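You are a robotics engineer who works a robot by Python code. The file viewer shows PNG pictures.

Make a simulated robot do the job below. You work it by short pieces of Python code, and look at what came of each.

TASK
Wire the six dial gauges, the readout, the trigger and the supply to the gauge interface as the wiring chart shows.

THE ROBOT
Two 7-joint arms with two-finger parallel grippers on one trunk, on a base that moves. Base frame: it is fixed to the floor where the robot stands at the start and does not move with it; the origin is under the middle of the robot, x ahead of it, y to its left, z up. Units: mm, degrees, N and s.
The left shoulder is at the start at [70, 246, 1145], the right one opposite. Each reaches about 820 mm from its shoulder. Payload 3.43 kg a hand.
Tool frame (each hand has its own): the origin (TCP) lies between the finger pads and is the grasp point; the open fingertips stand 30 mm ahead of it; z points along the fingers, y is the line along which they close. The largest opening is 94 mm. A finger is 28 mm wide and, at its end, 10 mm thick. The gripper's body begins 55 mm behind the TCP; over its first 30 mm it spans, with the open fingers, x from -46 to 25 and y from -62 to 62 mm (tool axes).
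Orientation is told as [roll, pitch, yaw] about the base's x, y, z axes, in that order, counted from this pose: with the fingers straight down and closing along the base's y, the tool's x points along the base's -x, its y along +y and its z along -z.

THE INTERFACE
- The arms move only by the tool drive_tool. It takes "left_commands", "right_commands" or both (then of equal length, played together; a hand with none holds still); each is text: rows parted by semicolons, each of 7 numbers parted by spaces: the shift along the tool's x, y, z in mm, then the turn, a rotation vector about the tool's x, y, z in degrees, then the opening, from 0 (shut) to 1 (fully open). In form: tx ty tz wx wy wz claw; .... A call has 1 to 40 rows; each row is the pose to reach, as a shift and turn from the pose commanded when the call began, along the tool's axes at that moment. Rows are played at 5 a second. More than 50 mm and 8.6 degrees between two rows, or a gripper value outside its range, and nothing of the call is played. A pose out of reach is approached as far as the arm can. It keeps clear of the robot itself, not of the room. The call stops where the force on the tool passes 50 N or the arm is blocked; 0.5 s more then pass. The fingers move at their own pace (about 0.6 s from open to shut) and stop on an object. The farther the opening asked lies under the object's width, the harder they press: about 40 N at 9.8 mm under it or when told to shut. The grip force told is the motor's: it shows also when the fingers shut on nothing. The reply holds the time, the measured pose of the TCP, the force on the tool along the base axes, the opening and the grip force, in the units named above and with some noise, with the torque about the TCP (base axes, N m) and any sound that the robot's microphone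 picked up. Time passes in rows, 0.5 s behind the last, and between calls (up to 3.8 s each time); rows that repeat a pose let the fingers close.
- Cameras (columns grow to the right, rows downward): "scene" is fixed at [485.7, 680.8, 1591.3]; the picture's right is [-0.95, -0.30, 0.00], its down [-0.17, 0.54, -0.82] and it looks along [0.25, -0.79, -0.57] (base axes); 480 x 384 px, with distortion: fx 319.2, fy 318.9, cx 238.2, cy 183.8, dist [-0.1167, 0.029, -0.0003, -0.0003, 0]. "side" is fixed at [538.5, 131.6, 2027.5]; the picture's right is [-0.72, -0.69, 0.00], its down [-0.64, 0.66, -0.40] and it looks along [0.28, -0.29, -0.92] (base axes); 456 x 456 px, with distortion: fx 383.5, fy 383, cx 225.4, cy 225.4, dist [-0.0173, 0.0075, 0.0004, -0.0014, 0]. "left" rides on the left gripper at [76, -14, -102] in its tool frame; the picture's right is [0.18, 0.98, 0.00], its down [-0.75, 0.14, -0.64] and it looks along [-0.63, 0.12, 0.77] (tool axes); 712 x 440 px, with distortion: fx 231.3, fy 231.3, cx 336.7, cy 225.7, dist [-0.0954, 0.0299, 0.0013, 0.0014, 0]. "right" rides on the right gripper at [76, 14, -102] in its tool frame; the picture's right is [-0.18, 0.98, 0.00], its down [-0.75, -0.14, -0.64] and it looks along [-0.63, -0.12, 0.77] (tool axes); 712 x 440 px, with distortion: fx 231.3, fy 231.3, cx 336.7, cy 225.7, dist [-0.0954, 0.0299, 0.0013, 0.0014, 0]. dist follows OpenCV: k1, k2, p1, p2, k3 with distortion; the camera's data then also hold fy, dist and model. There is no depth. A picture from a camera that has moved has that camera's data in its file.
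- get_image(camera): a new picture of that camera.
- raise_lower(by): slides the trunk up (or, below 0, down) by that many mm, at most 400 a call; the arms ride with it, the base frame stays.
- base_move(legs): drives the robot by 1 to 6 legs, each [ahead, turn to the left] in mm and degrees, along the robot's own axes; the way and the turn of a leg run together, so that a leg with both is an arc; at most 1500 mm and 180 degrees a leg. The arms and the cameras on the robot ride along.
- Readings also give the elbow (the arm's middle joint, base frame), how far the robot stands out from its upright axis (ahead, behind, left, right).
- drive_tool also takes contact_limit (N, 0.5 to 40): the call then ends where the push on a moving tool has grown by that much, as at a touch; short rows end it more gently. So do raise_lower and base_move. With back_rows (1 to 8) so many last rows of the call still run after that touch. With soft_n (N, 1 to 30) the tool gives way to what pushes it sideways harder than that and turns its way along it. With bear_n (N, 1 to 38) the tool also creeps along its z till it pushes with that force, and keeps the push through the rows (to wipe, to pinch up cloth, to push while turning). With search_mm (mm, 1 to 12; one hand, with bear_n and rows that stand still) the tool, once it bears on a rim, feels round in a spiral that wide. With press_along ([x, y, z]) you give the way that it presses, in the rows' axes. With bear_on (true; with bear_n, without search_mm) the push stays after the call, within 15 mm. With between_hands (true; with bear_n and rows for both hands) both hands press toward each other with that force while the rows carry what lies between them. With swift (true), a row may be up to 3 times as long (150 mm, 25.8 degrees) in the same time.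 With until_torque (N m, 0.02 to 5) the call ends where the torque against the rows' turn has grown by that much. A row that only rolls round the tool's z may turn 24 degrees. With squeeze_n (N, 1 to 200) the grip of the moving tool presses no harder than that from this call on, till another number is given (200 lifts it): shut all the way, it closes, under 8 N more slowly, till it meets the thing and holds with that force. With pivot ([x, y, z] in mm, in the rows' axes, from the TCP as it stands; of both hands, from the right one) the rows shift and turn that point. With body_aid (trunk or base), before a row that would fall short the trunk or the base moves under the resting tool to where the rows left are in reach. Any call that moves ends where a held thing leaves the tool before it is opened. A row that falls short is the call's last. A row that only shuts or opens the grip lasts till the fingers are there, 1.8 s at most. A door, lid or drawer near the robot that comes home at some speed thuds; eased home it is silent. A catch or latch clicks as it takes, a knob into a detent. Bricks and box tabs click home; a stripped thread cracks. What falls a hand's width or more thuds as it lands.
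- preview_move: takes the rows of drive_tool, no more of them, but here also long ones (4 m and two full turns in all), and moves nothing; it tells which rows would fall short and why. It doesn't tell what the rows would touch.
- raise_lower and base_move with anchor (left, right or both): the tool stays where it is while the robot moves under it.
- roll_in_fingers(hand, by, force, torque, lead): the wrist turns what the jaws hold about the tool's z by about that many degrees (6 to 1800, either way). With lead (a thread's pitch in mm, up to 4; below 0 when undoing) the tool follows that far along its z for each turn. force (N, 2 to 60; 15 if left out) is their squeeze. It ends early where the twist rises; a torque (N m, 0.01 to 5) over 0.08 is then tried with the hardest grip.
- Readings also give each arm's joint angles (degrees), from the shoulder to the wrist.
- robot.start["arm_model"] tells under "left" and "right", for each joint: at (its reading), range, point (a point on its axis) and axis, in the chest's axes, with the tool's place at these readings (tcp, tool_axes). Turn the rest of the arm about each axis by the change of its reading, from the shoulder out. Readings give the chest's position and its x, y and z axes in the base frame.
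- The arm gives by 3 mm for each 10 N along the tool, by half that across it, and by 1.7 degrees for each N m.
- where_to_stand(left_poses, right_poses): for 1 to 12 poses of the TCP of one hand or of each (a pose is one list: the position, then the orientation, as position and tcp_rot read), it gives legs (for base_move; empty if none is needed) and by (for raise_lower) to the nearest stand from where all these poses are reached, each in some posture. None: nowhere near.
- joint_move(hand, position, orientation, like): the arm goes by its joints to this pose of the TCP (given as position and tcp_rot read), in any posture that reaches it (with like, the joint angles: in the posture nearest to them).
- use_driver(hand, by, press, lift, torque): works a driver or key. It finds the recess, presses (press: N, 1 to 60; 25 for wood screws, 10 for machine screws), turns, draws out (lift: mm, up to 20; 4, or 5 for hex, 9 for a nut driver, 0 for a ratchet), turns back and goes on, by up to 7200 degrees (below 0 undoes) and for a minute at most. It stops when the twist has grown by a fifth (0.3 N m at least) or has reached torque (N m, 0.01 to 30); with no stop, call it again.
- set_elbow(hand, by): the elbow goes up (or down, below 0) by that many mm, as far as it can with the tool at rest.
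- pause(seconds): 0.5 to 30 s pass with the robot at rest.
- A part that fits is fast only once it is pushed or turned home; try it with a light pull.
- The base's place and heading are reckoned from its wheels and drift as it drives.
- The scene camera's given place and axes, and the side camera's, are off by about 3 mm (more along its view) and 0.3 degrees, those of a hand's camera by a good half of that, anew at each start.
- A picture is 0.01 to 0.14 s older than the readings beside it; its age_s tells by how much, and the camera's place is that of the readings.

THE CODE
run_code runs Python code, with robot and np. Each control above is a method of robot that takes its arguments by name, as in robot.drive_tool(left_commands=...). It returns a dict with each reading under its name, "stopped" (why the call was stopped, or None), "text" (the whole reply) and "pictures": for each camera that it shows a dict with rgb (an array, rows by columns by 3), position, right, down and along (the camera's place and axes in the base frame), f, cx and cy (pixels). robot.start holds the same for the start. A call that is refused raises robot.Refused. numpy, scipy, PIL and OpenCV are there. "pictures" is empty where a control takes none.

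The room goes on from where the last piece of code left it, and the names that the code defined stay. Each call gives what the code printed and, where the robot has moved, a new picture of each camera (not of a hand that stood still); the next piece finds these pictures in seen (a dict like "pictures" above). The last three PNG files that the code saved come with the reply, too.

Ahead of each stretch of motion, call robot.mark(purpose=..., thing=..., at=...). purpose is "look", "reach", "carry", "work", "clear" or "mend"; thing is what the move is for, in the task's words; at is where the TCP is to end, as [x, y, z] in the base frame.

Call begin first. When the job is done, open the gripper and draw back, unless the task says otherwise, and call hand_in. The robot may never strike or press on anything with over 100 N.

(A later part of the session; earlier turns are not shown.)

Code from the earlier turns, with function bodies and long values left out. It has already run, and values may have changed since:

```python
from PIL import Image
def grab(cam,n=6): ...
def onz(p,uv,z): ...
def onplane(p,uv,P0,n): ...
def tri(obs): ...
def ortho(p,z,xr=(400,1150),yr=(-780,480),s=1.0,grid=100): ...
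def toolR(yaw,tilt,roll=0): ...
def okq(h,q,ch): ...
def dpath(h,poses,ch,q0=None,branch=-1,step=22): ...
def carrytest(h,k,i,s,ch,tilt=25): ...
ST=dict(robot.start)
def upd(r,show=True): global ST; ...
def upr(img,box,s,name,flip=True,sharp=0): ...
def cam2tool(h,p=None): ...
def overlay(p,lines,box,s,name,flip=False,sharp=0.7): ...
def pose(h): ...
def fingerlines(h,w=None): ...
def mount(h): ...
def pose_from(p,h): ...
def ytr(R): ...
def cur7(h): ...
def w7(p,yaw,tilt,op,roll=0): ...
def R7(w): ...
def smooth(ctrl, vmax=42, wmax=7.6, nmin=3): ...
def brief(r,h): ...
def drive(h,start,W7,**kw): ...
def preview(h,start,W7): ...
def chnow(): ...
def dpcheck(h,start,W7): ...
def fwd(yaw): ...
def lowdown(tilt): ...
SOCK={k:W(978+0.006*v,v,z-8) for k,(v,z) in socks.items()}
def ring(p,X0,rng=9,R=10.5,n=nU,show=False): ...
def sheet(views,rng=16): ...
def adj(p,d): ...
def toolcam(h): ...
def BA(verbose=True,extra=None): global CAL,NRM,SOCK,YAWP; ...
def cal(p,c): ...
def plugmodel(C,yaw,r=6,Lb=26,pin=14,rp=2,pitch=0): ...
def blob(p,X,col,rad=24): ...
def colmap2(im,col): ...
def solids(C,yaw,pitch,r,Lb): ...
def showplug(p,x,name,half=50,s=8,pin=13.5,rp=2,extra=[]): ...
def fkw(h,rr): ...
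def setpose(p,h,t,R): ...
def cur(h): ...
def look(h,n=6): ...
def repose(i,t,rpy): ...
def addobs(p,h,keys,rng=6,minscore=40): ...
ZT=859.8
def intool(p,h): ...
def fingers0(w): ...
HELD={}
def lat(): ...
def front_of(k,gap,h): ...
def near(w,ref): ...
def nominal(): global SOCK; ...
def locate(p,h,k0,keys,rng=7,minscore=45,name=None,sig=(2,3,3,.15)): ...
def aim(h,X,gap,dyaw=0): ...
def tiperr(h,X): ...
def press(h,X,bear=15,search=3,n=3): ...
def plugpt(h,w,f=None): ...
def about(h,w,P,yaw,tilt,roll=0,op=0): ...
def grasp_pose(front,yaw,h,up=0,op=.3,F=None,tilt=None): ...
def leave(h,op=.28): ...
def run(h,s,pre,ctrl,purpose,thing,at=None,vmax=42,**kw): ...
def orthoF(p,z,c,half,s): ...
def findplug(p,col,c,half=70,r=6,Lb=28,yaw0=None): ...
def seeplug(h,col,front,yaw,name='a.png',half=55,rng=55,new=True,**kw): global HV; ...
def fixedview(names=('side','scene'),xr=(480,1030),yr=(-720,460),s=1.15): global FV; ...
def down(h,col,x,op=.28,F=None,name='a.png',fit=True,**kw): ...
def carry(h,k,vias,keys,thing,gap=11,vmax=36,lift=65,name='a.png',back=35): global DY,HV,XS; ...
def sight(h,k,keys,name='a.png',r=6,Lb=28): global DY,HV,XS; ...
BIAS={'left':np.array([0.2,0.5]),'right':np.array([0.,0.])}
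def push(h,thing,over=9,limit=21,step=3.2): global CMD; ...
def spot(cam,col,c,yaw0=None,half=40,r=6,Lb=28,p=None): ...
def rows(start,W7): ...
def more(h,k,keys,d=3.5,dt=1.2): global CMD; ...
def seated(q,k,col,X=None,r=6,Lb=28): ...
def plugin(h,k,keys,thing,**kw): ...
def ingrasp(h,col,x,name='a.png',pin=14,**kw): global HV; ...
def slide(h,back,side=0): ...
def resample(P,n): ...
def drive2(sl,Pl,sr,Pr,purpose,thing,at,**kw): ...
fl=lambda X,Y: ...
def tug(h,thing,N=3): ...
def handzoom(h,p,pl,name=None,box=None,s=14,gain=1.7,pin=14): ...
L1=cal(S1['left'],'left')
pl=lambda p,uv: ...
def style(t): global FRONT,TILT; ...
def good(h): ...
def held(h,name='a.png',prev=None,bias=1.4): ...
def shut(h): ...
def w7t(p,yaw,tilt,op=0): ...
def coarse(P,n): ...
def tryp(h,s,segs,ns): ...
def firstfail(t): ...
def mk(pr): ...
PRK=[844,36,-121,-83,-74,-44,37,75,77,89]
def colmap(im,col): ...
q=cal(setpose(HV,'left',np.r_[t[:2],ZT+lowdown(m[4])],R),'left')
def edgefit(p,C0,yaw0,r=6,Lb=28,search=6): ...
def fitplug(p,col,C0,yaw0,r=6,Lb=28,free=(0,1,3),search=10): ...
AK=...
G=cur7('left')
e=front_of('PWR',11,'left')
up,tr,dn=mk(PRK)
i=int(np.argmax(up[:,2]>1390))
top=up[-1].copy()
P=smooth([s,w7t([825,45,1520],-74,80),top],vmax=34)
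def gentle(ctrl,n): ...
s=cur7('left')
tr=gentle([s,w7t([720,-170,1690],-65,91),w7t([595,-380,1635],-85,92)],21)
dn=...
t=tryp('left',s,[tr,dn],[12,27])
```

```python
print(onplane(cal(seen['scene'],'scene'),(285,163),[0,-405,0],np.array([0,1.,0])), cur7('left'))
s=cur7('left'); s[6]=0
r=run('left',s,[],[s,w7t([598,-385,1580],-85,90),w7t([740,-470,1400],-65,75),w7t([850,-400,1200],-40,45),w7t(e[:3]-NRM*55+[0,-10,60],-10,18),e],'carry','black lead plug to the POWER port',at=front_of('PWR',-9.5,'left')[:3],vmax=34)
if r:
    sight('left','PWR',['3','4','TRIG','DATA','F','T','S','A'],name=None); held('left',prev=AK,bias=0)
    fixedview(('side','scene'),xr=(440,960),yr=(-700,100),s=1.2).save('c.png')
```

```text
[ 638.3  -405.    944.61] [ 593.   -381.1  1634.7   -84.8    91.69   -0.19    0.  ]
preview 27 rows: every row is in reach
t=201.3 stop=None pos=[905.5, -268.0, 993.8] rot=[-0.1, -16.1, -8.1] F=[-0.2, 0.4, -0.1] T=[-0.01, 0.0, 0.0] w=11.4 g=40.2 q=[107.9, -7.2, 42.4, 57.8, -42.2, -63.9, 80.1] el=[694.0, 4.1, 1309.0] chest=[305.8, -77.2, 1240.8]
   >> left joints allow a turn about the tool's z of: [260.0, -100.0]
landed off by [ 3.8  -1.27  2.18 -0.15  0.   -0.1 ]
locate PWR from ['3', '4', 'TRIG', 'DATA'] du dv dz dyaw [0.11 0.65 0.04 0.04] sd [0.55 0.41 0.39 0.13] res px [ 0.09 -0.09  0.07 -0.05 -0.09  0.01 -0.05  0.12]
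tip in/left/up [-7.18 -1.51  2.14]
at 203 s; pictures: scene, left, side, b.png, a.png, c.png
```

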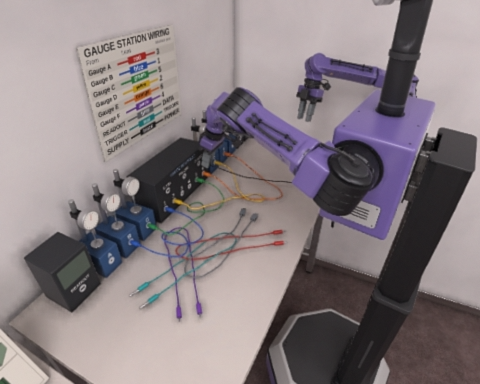

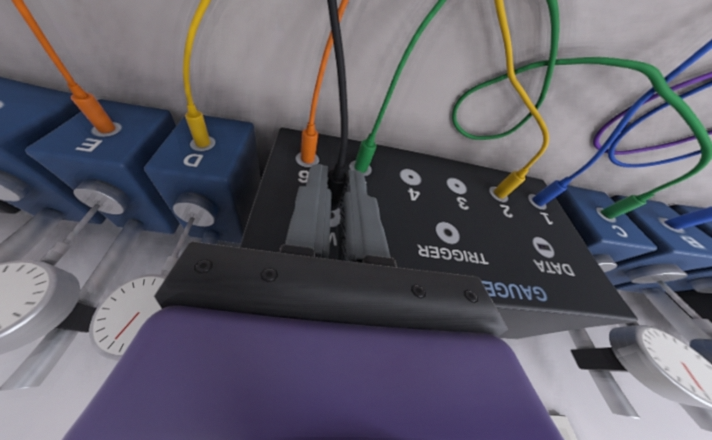

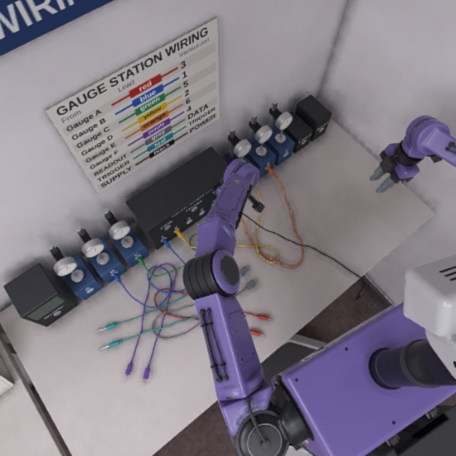

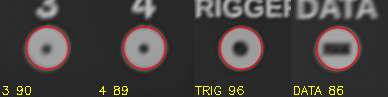

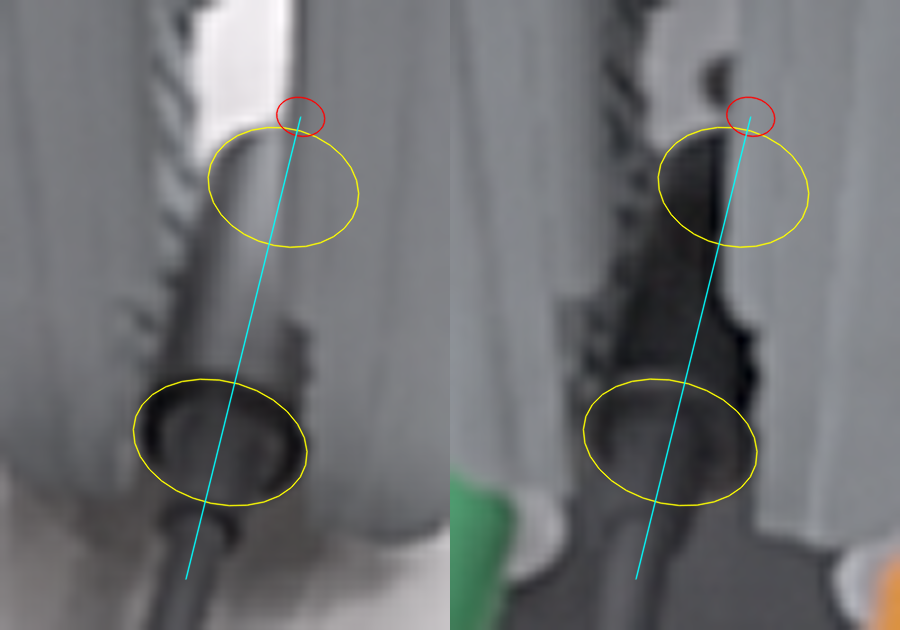

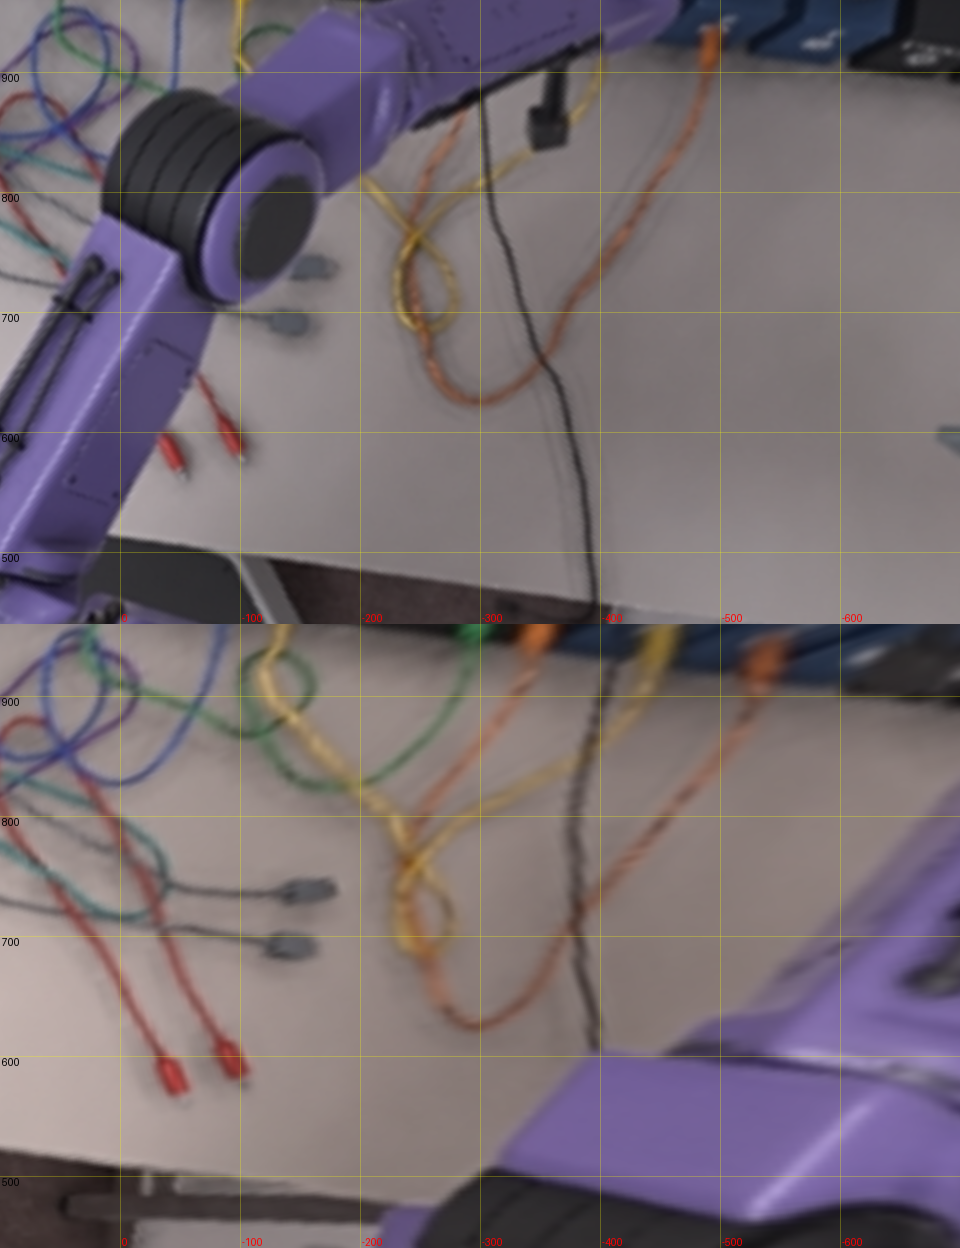

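```python
BIAS['left']=np.array([.3,.4])
plugin('left','PWR',['3','4','TRIG','DATA'],'black lead plug in the POWER port',over=8)
sd=cal(grab('side',8),'side'); sc=cal(grab('scene',8),'scene')
a=upr(sd['f32'],(300,230,400,330),7,None,flip=False,sharp=.7); b=upr(sc['f32'],(280,150,380,250),7,None,flip=False,sharp=.7); Image.fromarray(np.hstack([a,b])).save('c.png')
```

```text
t=205.0 stop=None pos=[923.4, -269.6, 990.6] rot=[0.1, -16.1, -7.9] F=[-12.2, 3.0, 2.5] T=[0.05, 0.31, 0.04] w=11.4 g=40.3 q=[104.2, -8.4, 42.6, 50.1, -40.5, -66.2, 76.4] el=[694.5, -2.0, 1288.5] chest=[302.1, -75.5, 1241.6]
   >> left joints allow a turn about the tool's z of: [260.0, -110.0] | heard: snap
tip in/left/up [10.77 -0.38 -1.06] mean F [-11.84, 3.25, 2.22]
locate PWR from ['3', '4', 'TRIG', 'DATA'] du dv dz dyaw [ 0.56 -0.33 -0.43  0.03] sd [0.49 0.38 0.36 0.12] res px [ 0.11 -0.06  0.05 -0.11 -0.07  0.09 -0.06  0.04]
tip in/left/up [10.32  0.61 -0.59]
t=206.2 stop=None pos=[923.1, -269.3, 990.4] rot=[-0.2, -16.7, -8.0] F=[5.5, -4.4, 0.6] T=[-0.13, -0.16, -0.1] w=11.4 g=39.9 q=[106.0, -7.7, 41.9, 53.5, -41.6, -64.1, 77.5] el=[694.5, -1.7, 1295.6] chest=[306.5, -77.0, 1241.2]
   >> left joints allow a turn about the tool's z of: [260.0, -110.0]
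PULL N 3.6 [ 3.11 -3.46  1.13] depth 10.32 -> [10.26  0.62 -0.44]
at 207 s; pictures: scene, left, side, b.png, a.png, c.png
```

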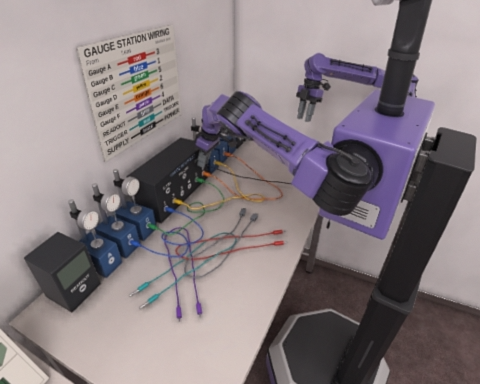

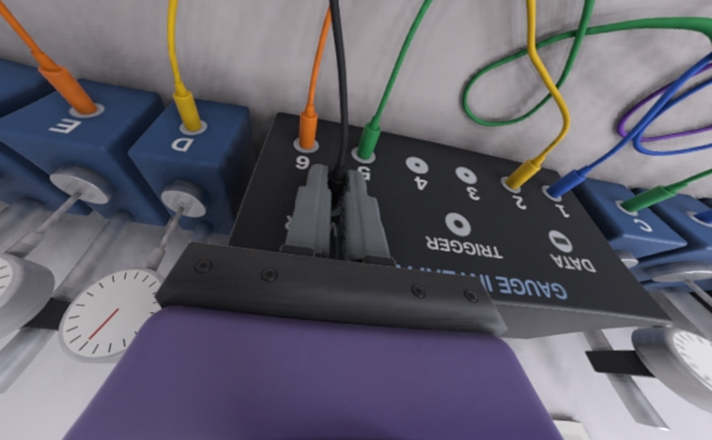

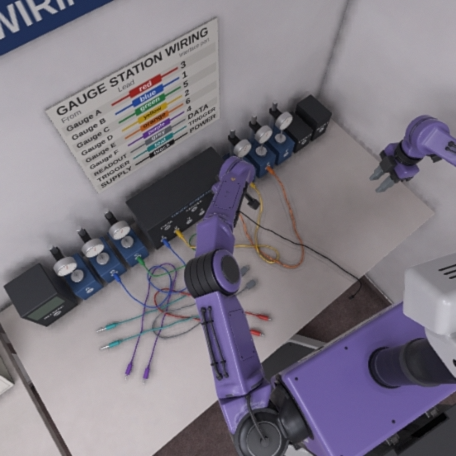

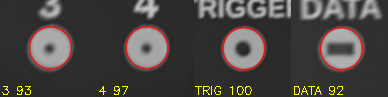

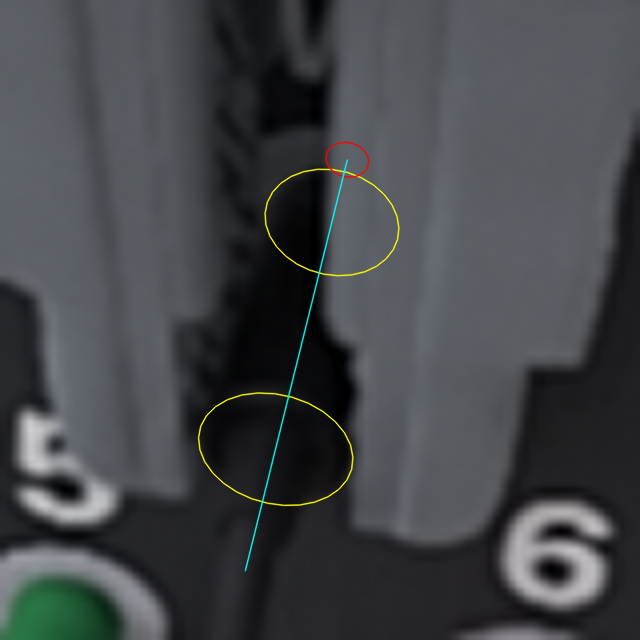

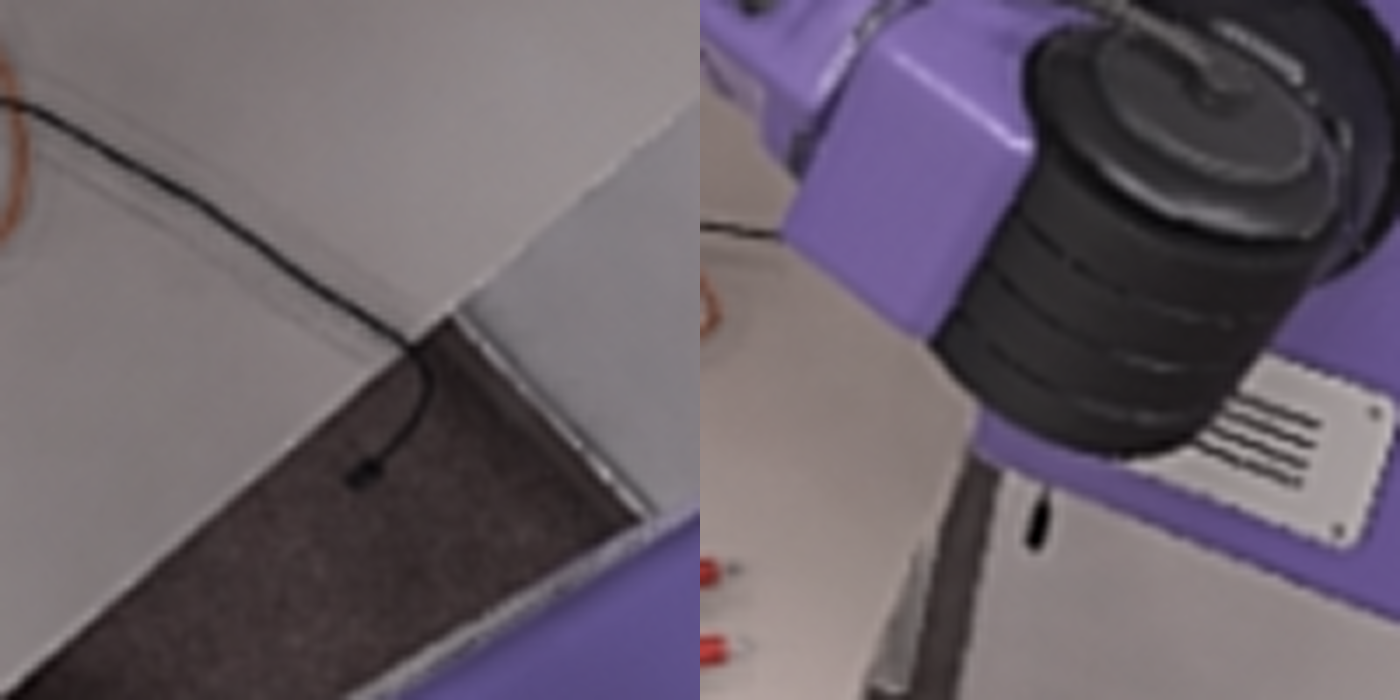

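```python
import inspect
print(cur7('left'),cur7('right'))
```

```text
[ 923.1  -269.3   990.4    -8.06   16.7    -0.19    0.  ] [ 593.7  -563.3  1103.     60.11   12.2     0.49    0.33]
at 207 s; pictures: none, as the robot has not moved
```

```python
im=fixedview(xr=(380,1030),yr=(-760,460),s=1.15); im.save('a.png')
Image.fromarray(FV['scene']['rgb']).resize((1440,1152),Image.BICUBIC).save('b.png')
Image.fromarray(FV['side']['rgb']).resize((1368,1368),Image.BICUBIC).save('c.png')
```

```text
at 207 s; pictures: a.png, b.png, c.png
```

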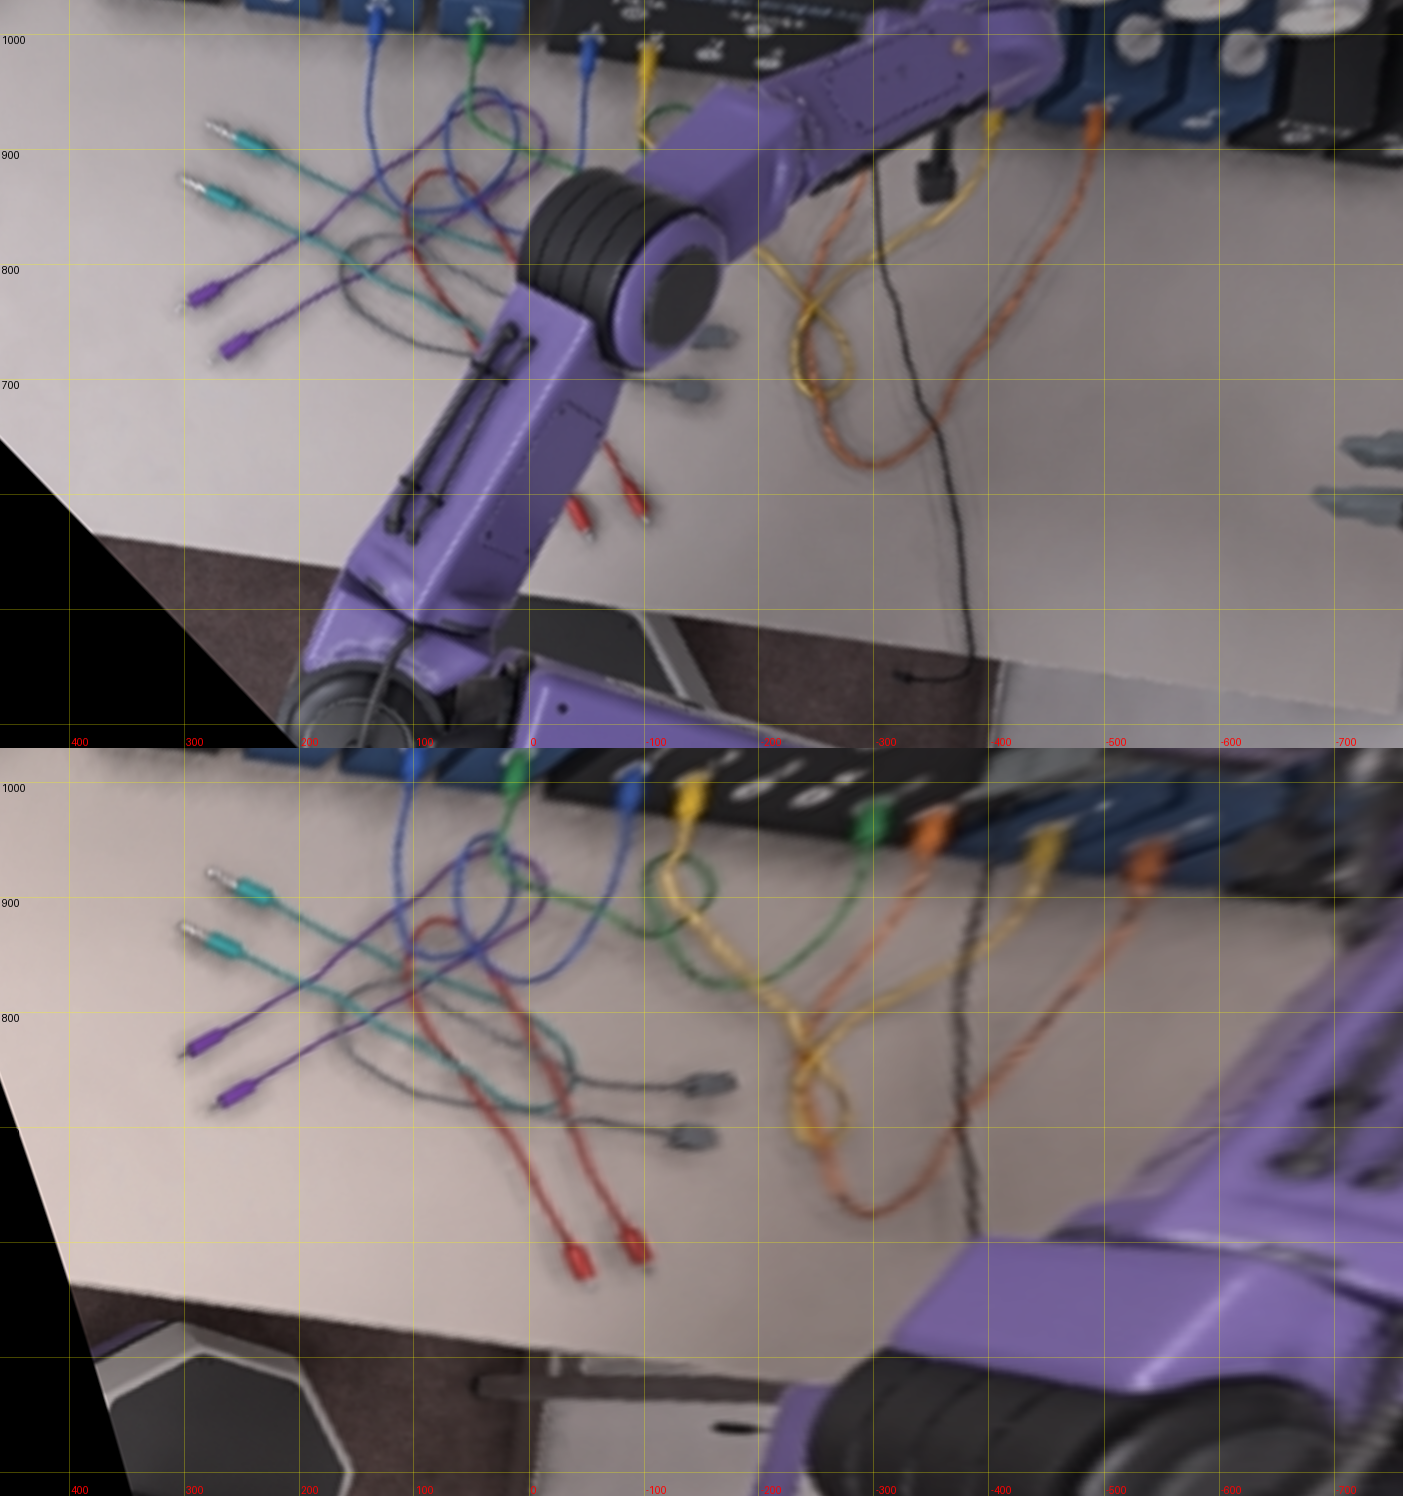

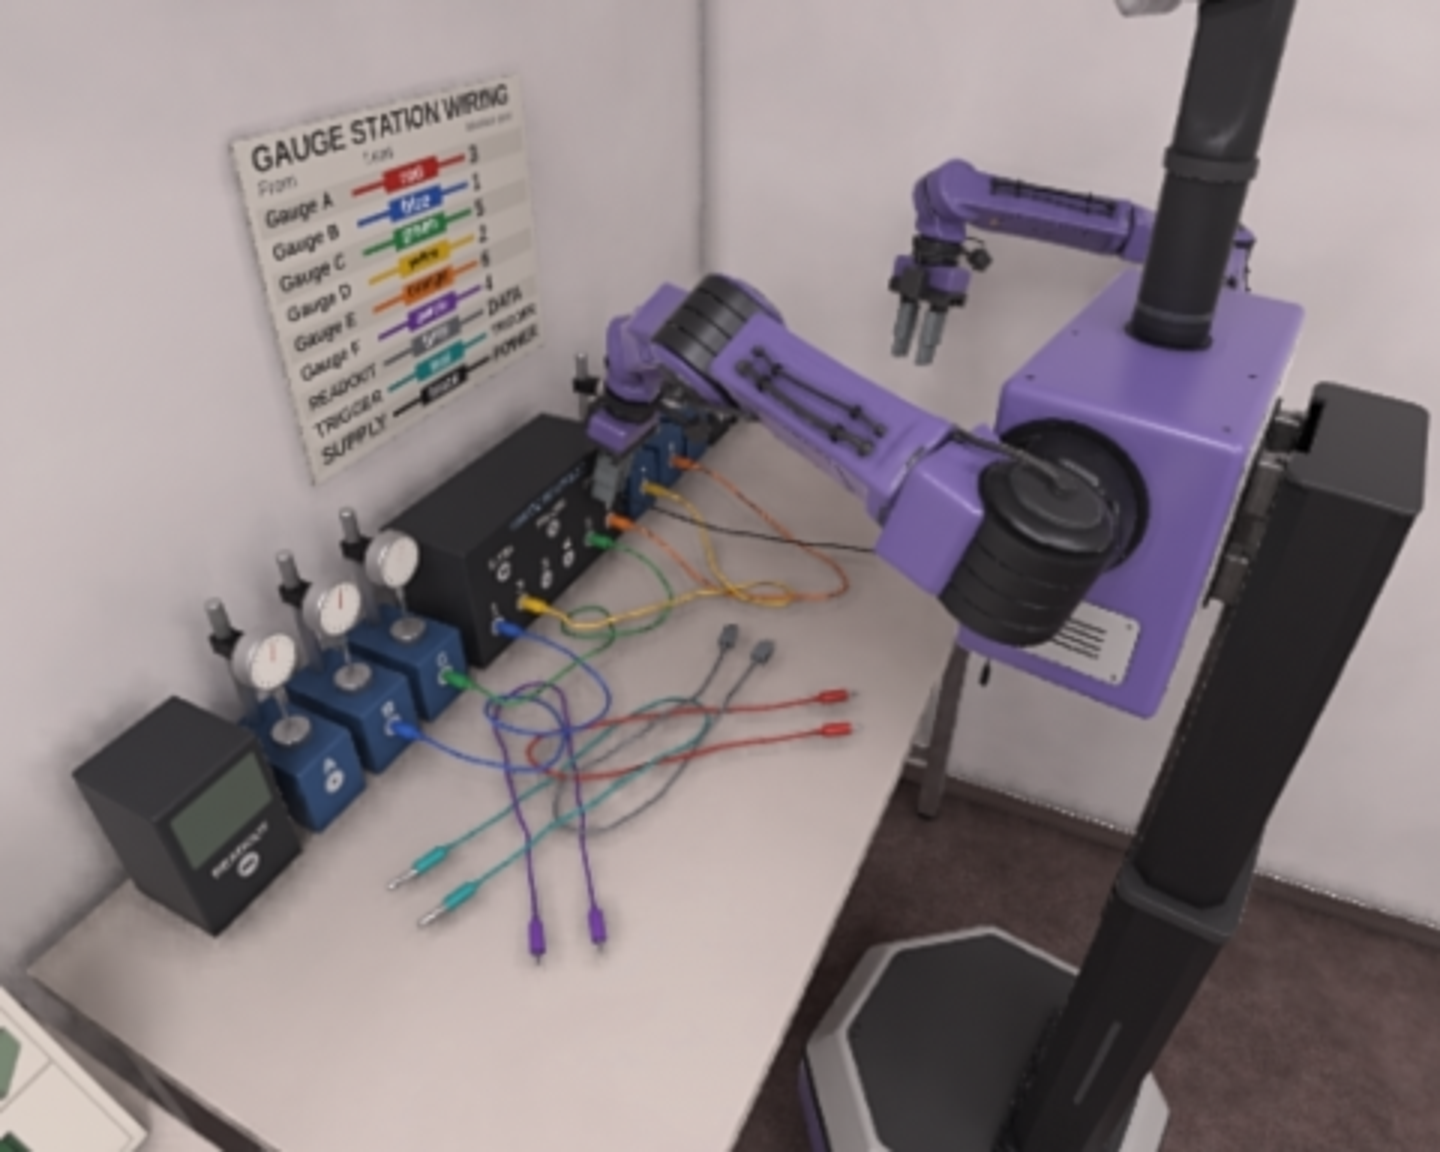

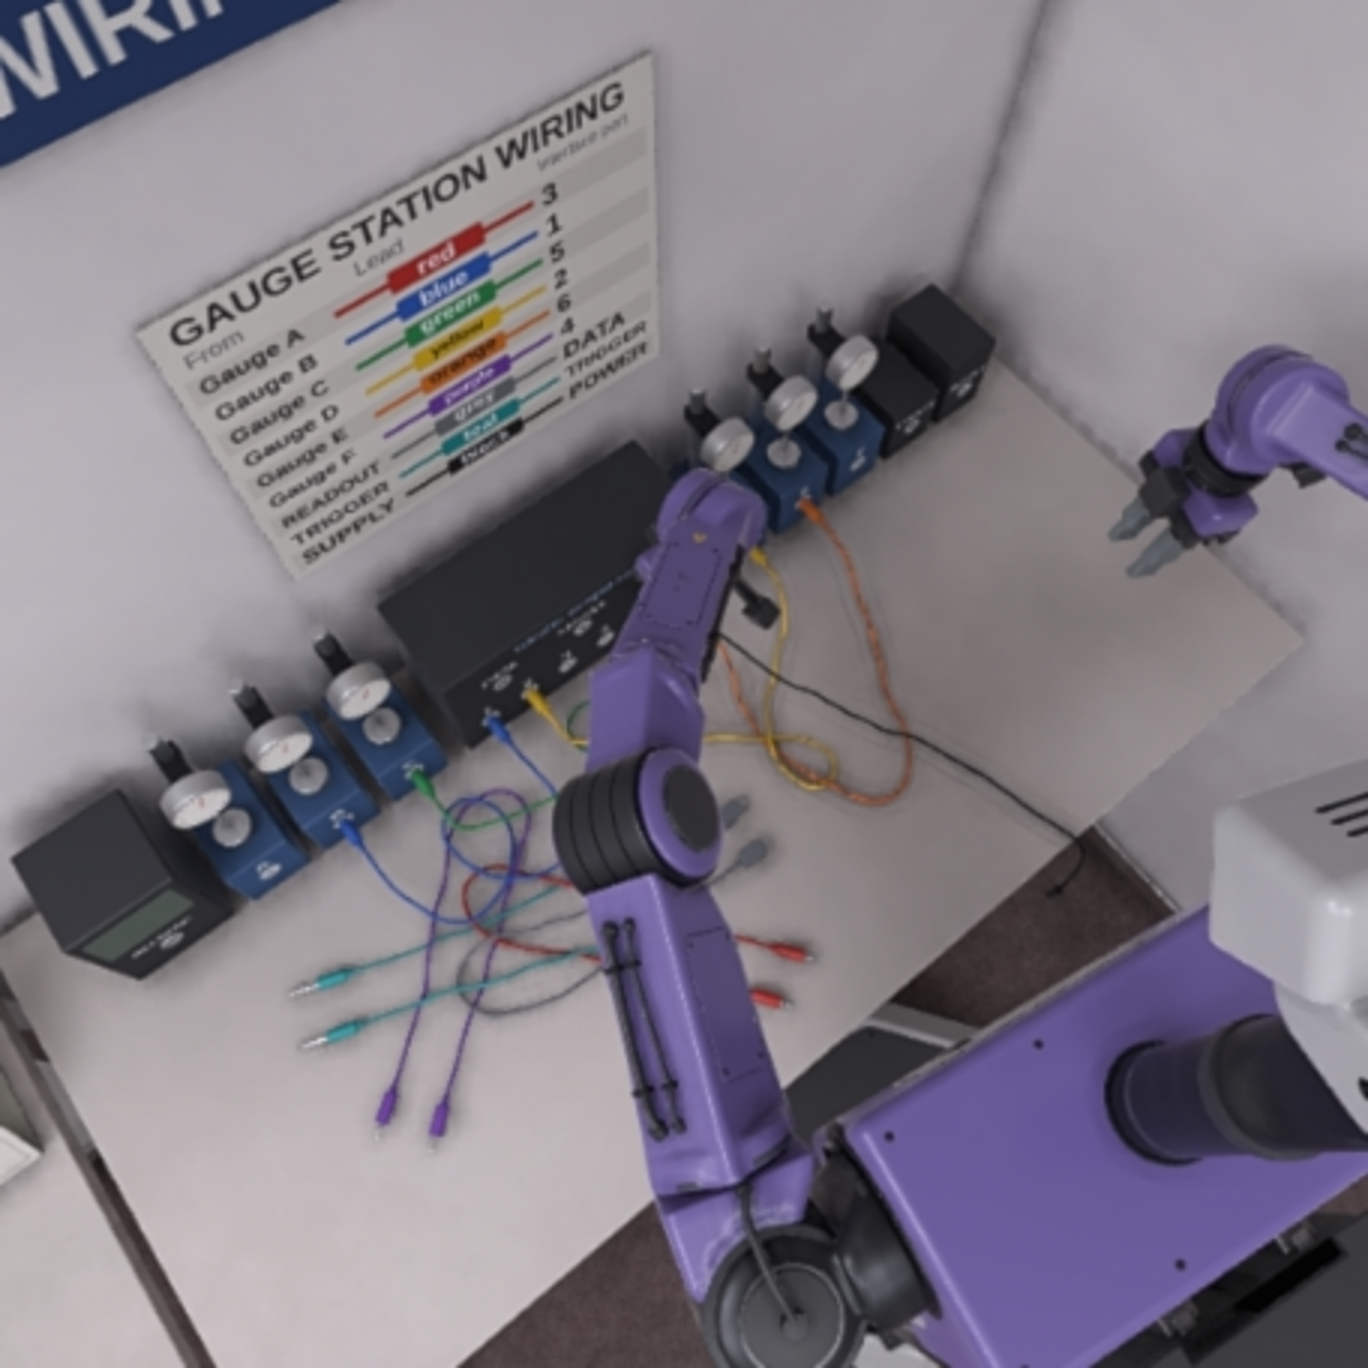

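```python
HR=look('right'); HL=look('left')
Image.fromarray(HR['rgb']).resize((1424,880),Image.BICUBIC).save('a.png')
Image.fromarray(HL['rgb']).resize((1424,880),Image.BICUBIC).save('b.png')
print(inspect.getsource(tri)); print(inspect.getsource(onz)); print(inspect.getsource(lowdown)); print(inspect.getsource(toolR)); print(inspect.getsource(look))
print({k:np.round(v,1) for k,v in SOCK.items()})
print(tri([FV['side'],FV['scene']],[(1055/3-.33,888/3-.33),(985/3-.33,675/3-.33)]))
```

```text
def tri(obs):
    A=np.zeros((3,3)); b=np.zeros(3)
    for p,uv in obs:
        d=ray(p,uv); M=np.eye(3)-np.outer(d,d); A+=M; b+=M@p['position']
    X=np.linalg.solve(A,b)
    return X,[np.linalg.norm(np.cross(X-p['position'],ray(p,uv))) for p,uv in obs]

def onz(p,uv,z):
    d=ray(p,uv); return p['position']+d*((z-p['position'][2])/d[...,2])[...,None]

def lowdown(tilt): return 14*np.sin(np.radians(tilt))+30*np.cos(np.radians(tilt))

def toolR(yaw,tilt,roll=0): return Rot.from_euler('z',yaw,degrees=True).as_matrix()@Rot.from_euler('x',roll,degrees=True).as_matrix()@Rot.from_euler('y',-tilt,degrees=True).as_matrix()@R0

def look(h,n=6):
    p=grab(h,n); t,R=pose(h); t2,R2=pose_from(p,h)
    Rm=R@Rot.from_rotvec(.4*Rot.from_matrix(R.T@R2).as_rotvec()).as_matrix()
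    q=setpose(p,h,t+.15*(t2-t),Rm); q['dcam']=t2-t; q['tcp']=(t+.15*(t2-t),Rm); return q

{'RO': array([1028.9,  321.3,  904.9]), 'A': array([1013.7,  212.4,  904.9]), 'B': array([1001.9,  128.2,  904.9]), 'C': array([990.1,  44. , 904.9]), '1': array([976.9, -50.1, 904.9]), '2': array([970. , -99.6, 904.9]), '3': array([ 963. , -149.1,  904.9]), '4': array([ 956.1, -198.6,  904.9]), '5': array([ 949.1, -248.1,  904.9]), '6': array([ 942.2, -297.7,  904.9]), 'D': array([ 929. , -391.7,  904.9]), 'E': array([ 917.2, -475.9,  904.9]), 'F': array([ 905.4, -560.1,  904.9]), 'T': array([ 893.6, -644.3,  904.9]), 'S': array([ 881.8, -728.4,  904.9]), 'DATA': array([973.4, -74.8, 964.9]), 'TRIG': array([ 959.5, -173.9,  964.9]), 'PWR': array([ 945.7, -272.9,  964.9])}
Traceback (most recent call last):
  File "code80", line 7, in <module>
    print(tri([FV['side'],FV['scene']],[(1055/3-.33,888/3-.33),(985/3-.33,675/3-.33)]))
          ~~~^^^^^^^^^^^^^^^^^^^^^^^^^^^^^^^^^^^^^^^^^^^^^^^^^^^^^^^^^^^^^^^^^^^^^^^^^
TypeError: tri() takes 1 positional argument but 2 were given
at 207 s; pictures: a.png, b.png
```

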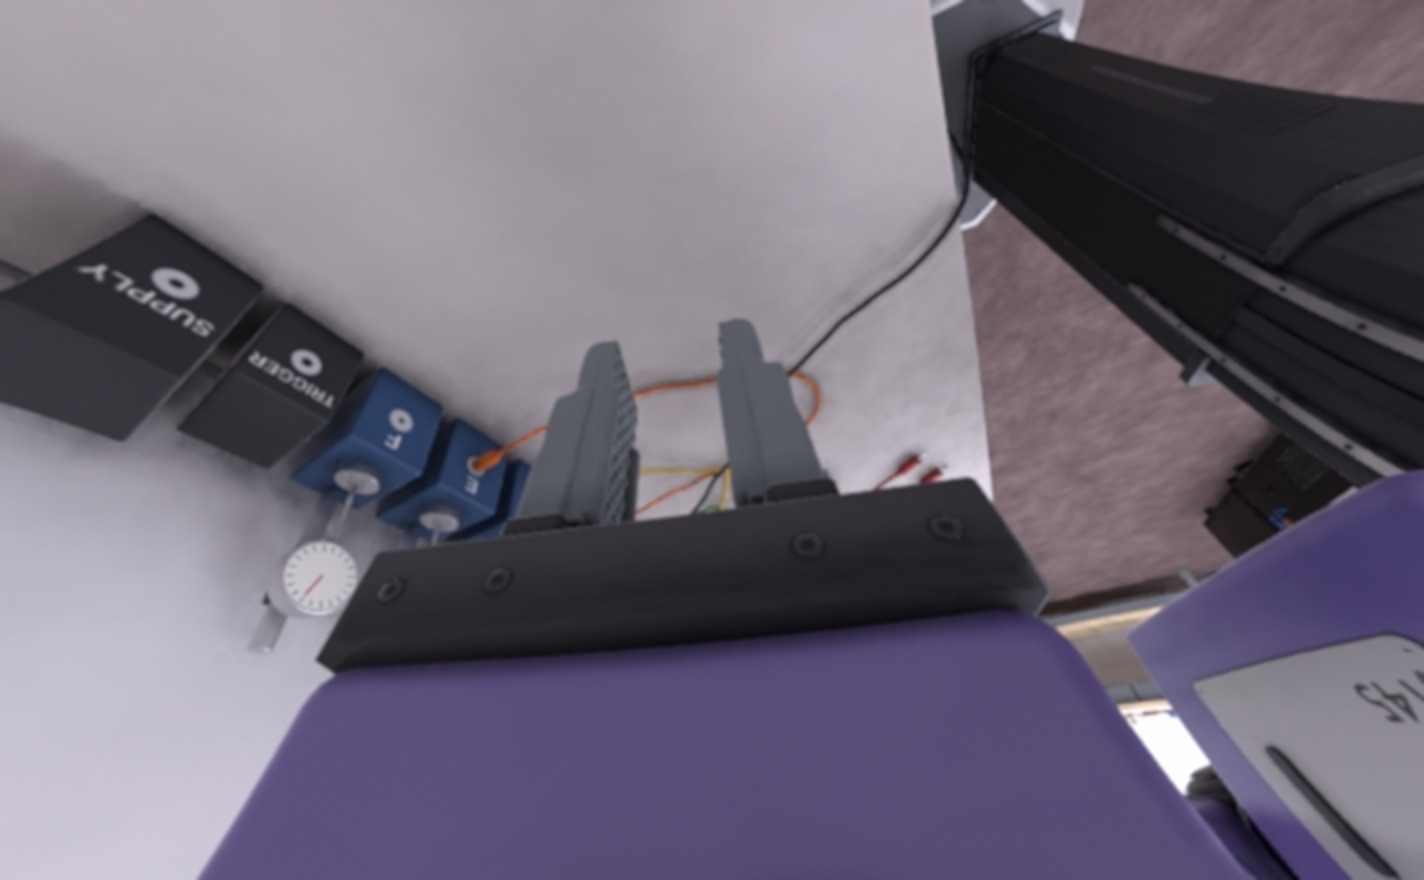

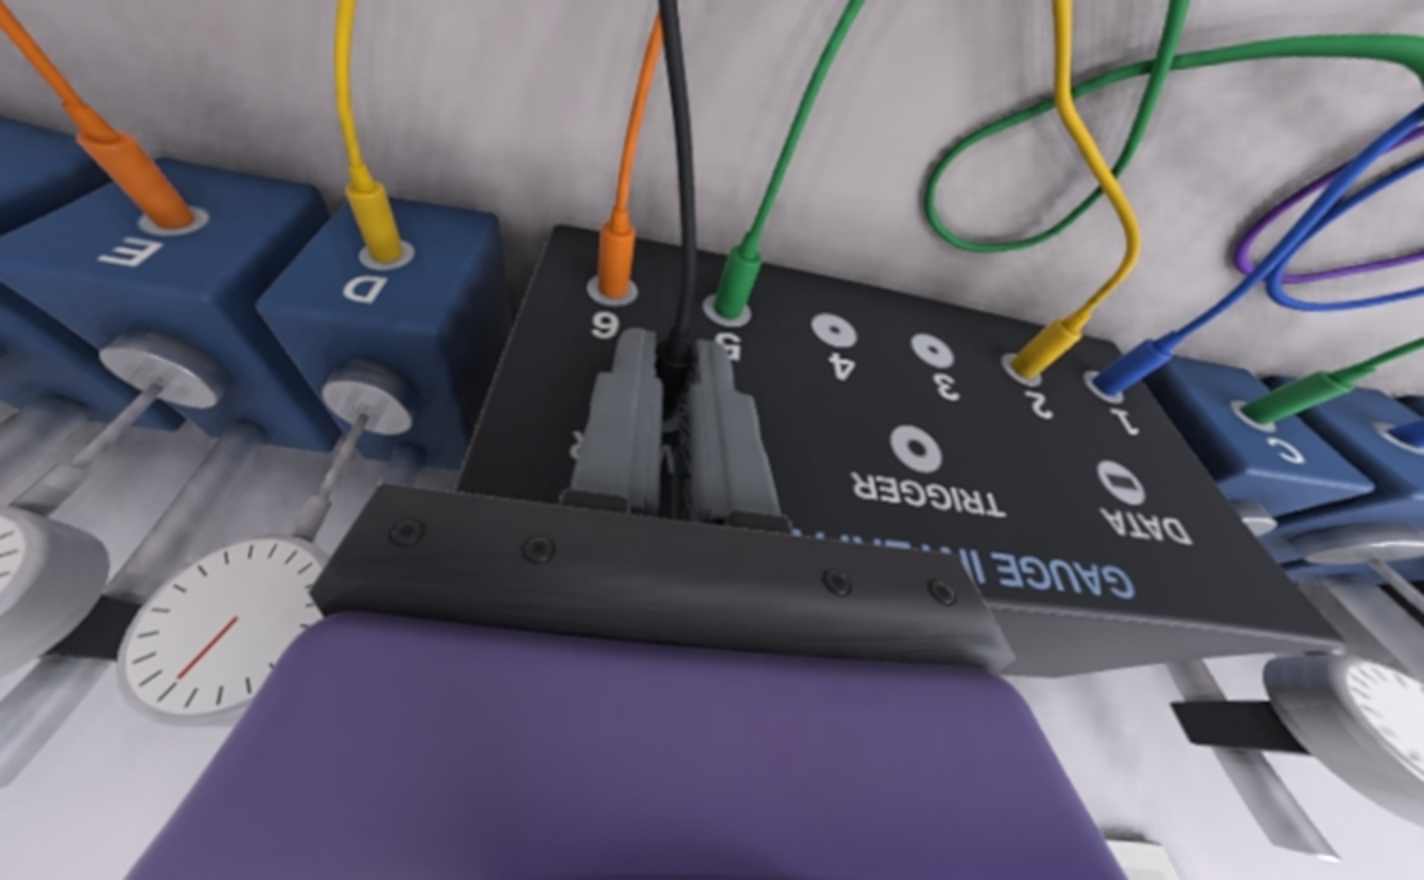

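```python
qR=cal(HR,'right')
cr=np.array([(695,512),(712,485),(730,462),(792,372),(815,348),(840,322),(865,303),(895,282),(925,255),(950,225),(965,195),(967,165),(950,135)])/2-.25
cs=np.array([(715,632),(750,657),(780,680),(820,697),(860,716),(900,733),(940,752),(980,775),(1020,801),(1060,825),(1080,842),(1083,860),(1070,878),(1055,890)])/3-.33
def dens(c,n=400):
    d=np.r_[0,np.cumsum(np.linalg.norm(np.diff(c,axis=0),axis=1))]; t=np.linspace(0,d[-1],n); return np.stack([np.interp(t,d,c[:,j]) for j in range(c.shape[1])],1)
D=dens(cs)
for uv in cr:
    best=min([tri([(qR,uv),(FV['side'],w)]) for w in D],key=lambda t:t[1][0]); print(np.round(best[0]-[0,0,ZT],1),np.round(best[1],1))
print(tri([(FV['side'],np.array((1055,888))/3-.33),(FV['scene'],np.array((985,675))/3-.33)]))
print(ST['right_elbow'] if 'right_elbow' in ST else ST.keys())
```

```text
[ 791.3 -281.1   69.3] [0.2 0.2]
[ 755.2 -297.    58.4] [0.2 0.2]
[ 721.8 -310.1   52.5] [0.2 0.2]
[ 622.9 -351.8   27.4] [0.3 0.3]
[ 595.3 -359.3   23.6] [0.2 0.2]
[ 567.5 -366.4   19.2] [0.2 0.2]
[ 543.5 -369.9   18.8] [0.1 0.1]
[ 517.3 -373.5   19.7] [0.3 0.3]
[ 491.  -379.1   17.3] [0.2 0.2]
[ 467.7 -384.5    9.2] [0.1 0.1]
[ 436.7 -353.9  -52.3] [0. 0.]
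[ 435.4 -389.9  -34.6] [1.2 1.2]
[ 432.7 -402.3  -63.1] [1.5 1.5]
(array([ 427.01, -403.8 ,  675.62]), [np.float64(0.9507249026675741), np.float64(0.9507249026676078)])
[245.1, -618.6, 1247.7]
at 207 s; pictures: none, as the robot has not moved
```

```python
a=ortho(cal(L1,'left'),ZT+4,(660,980),(-120,240),3.6,0); a.save('a.png')
ortho(FV['scene'],ZT+4,(660,980),(-120,240),3.6,0).save('b.png')
Image.fromarray(q['rgb']).resize((1424,880),Image.BICUBIC).save('c.png')
```

```text
at 207 s; pictures: a.png, b.png, c.png
```

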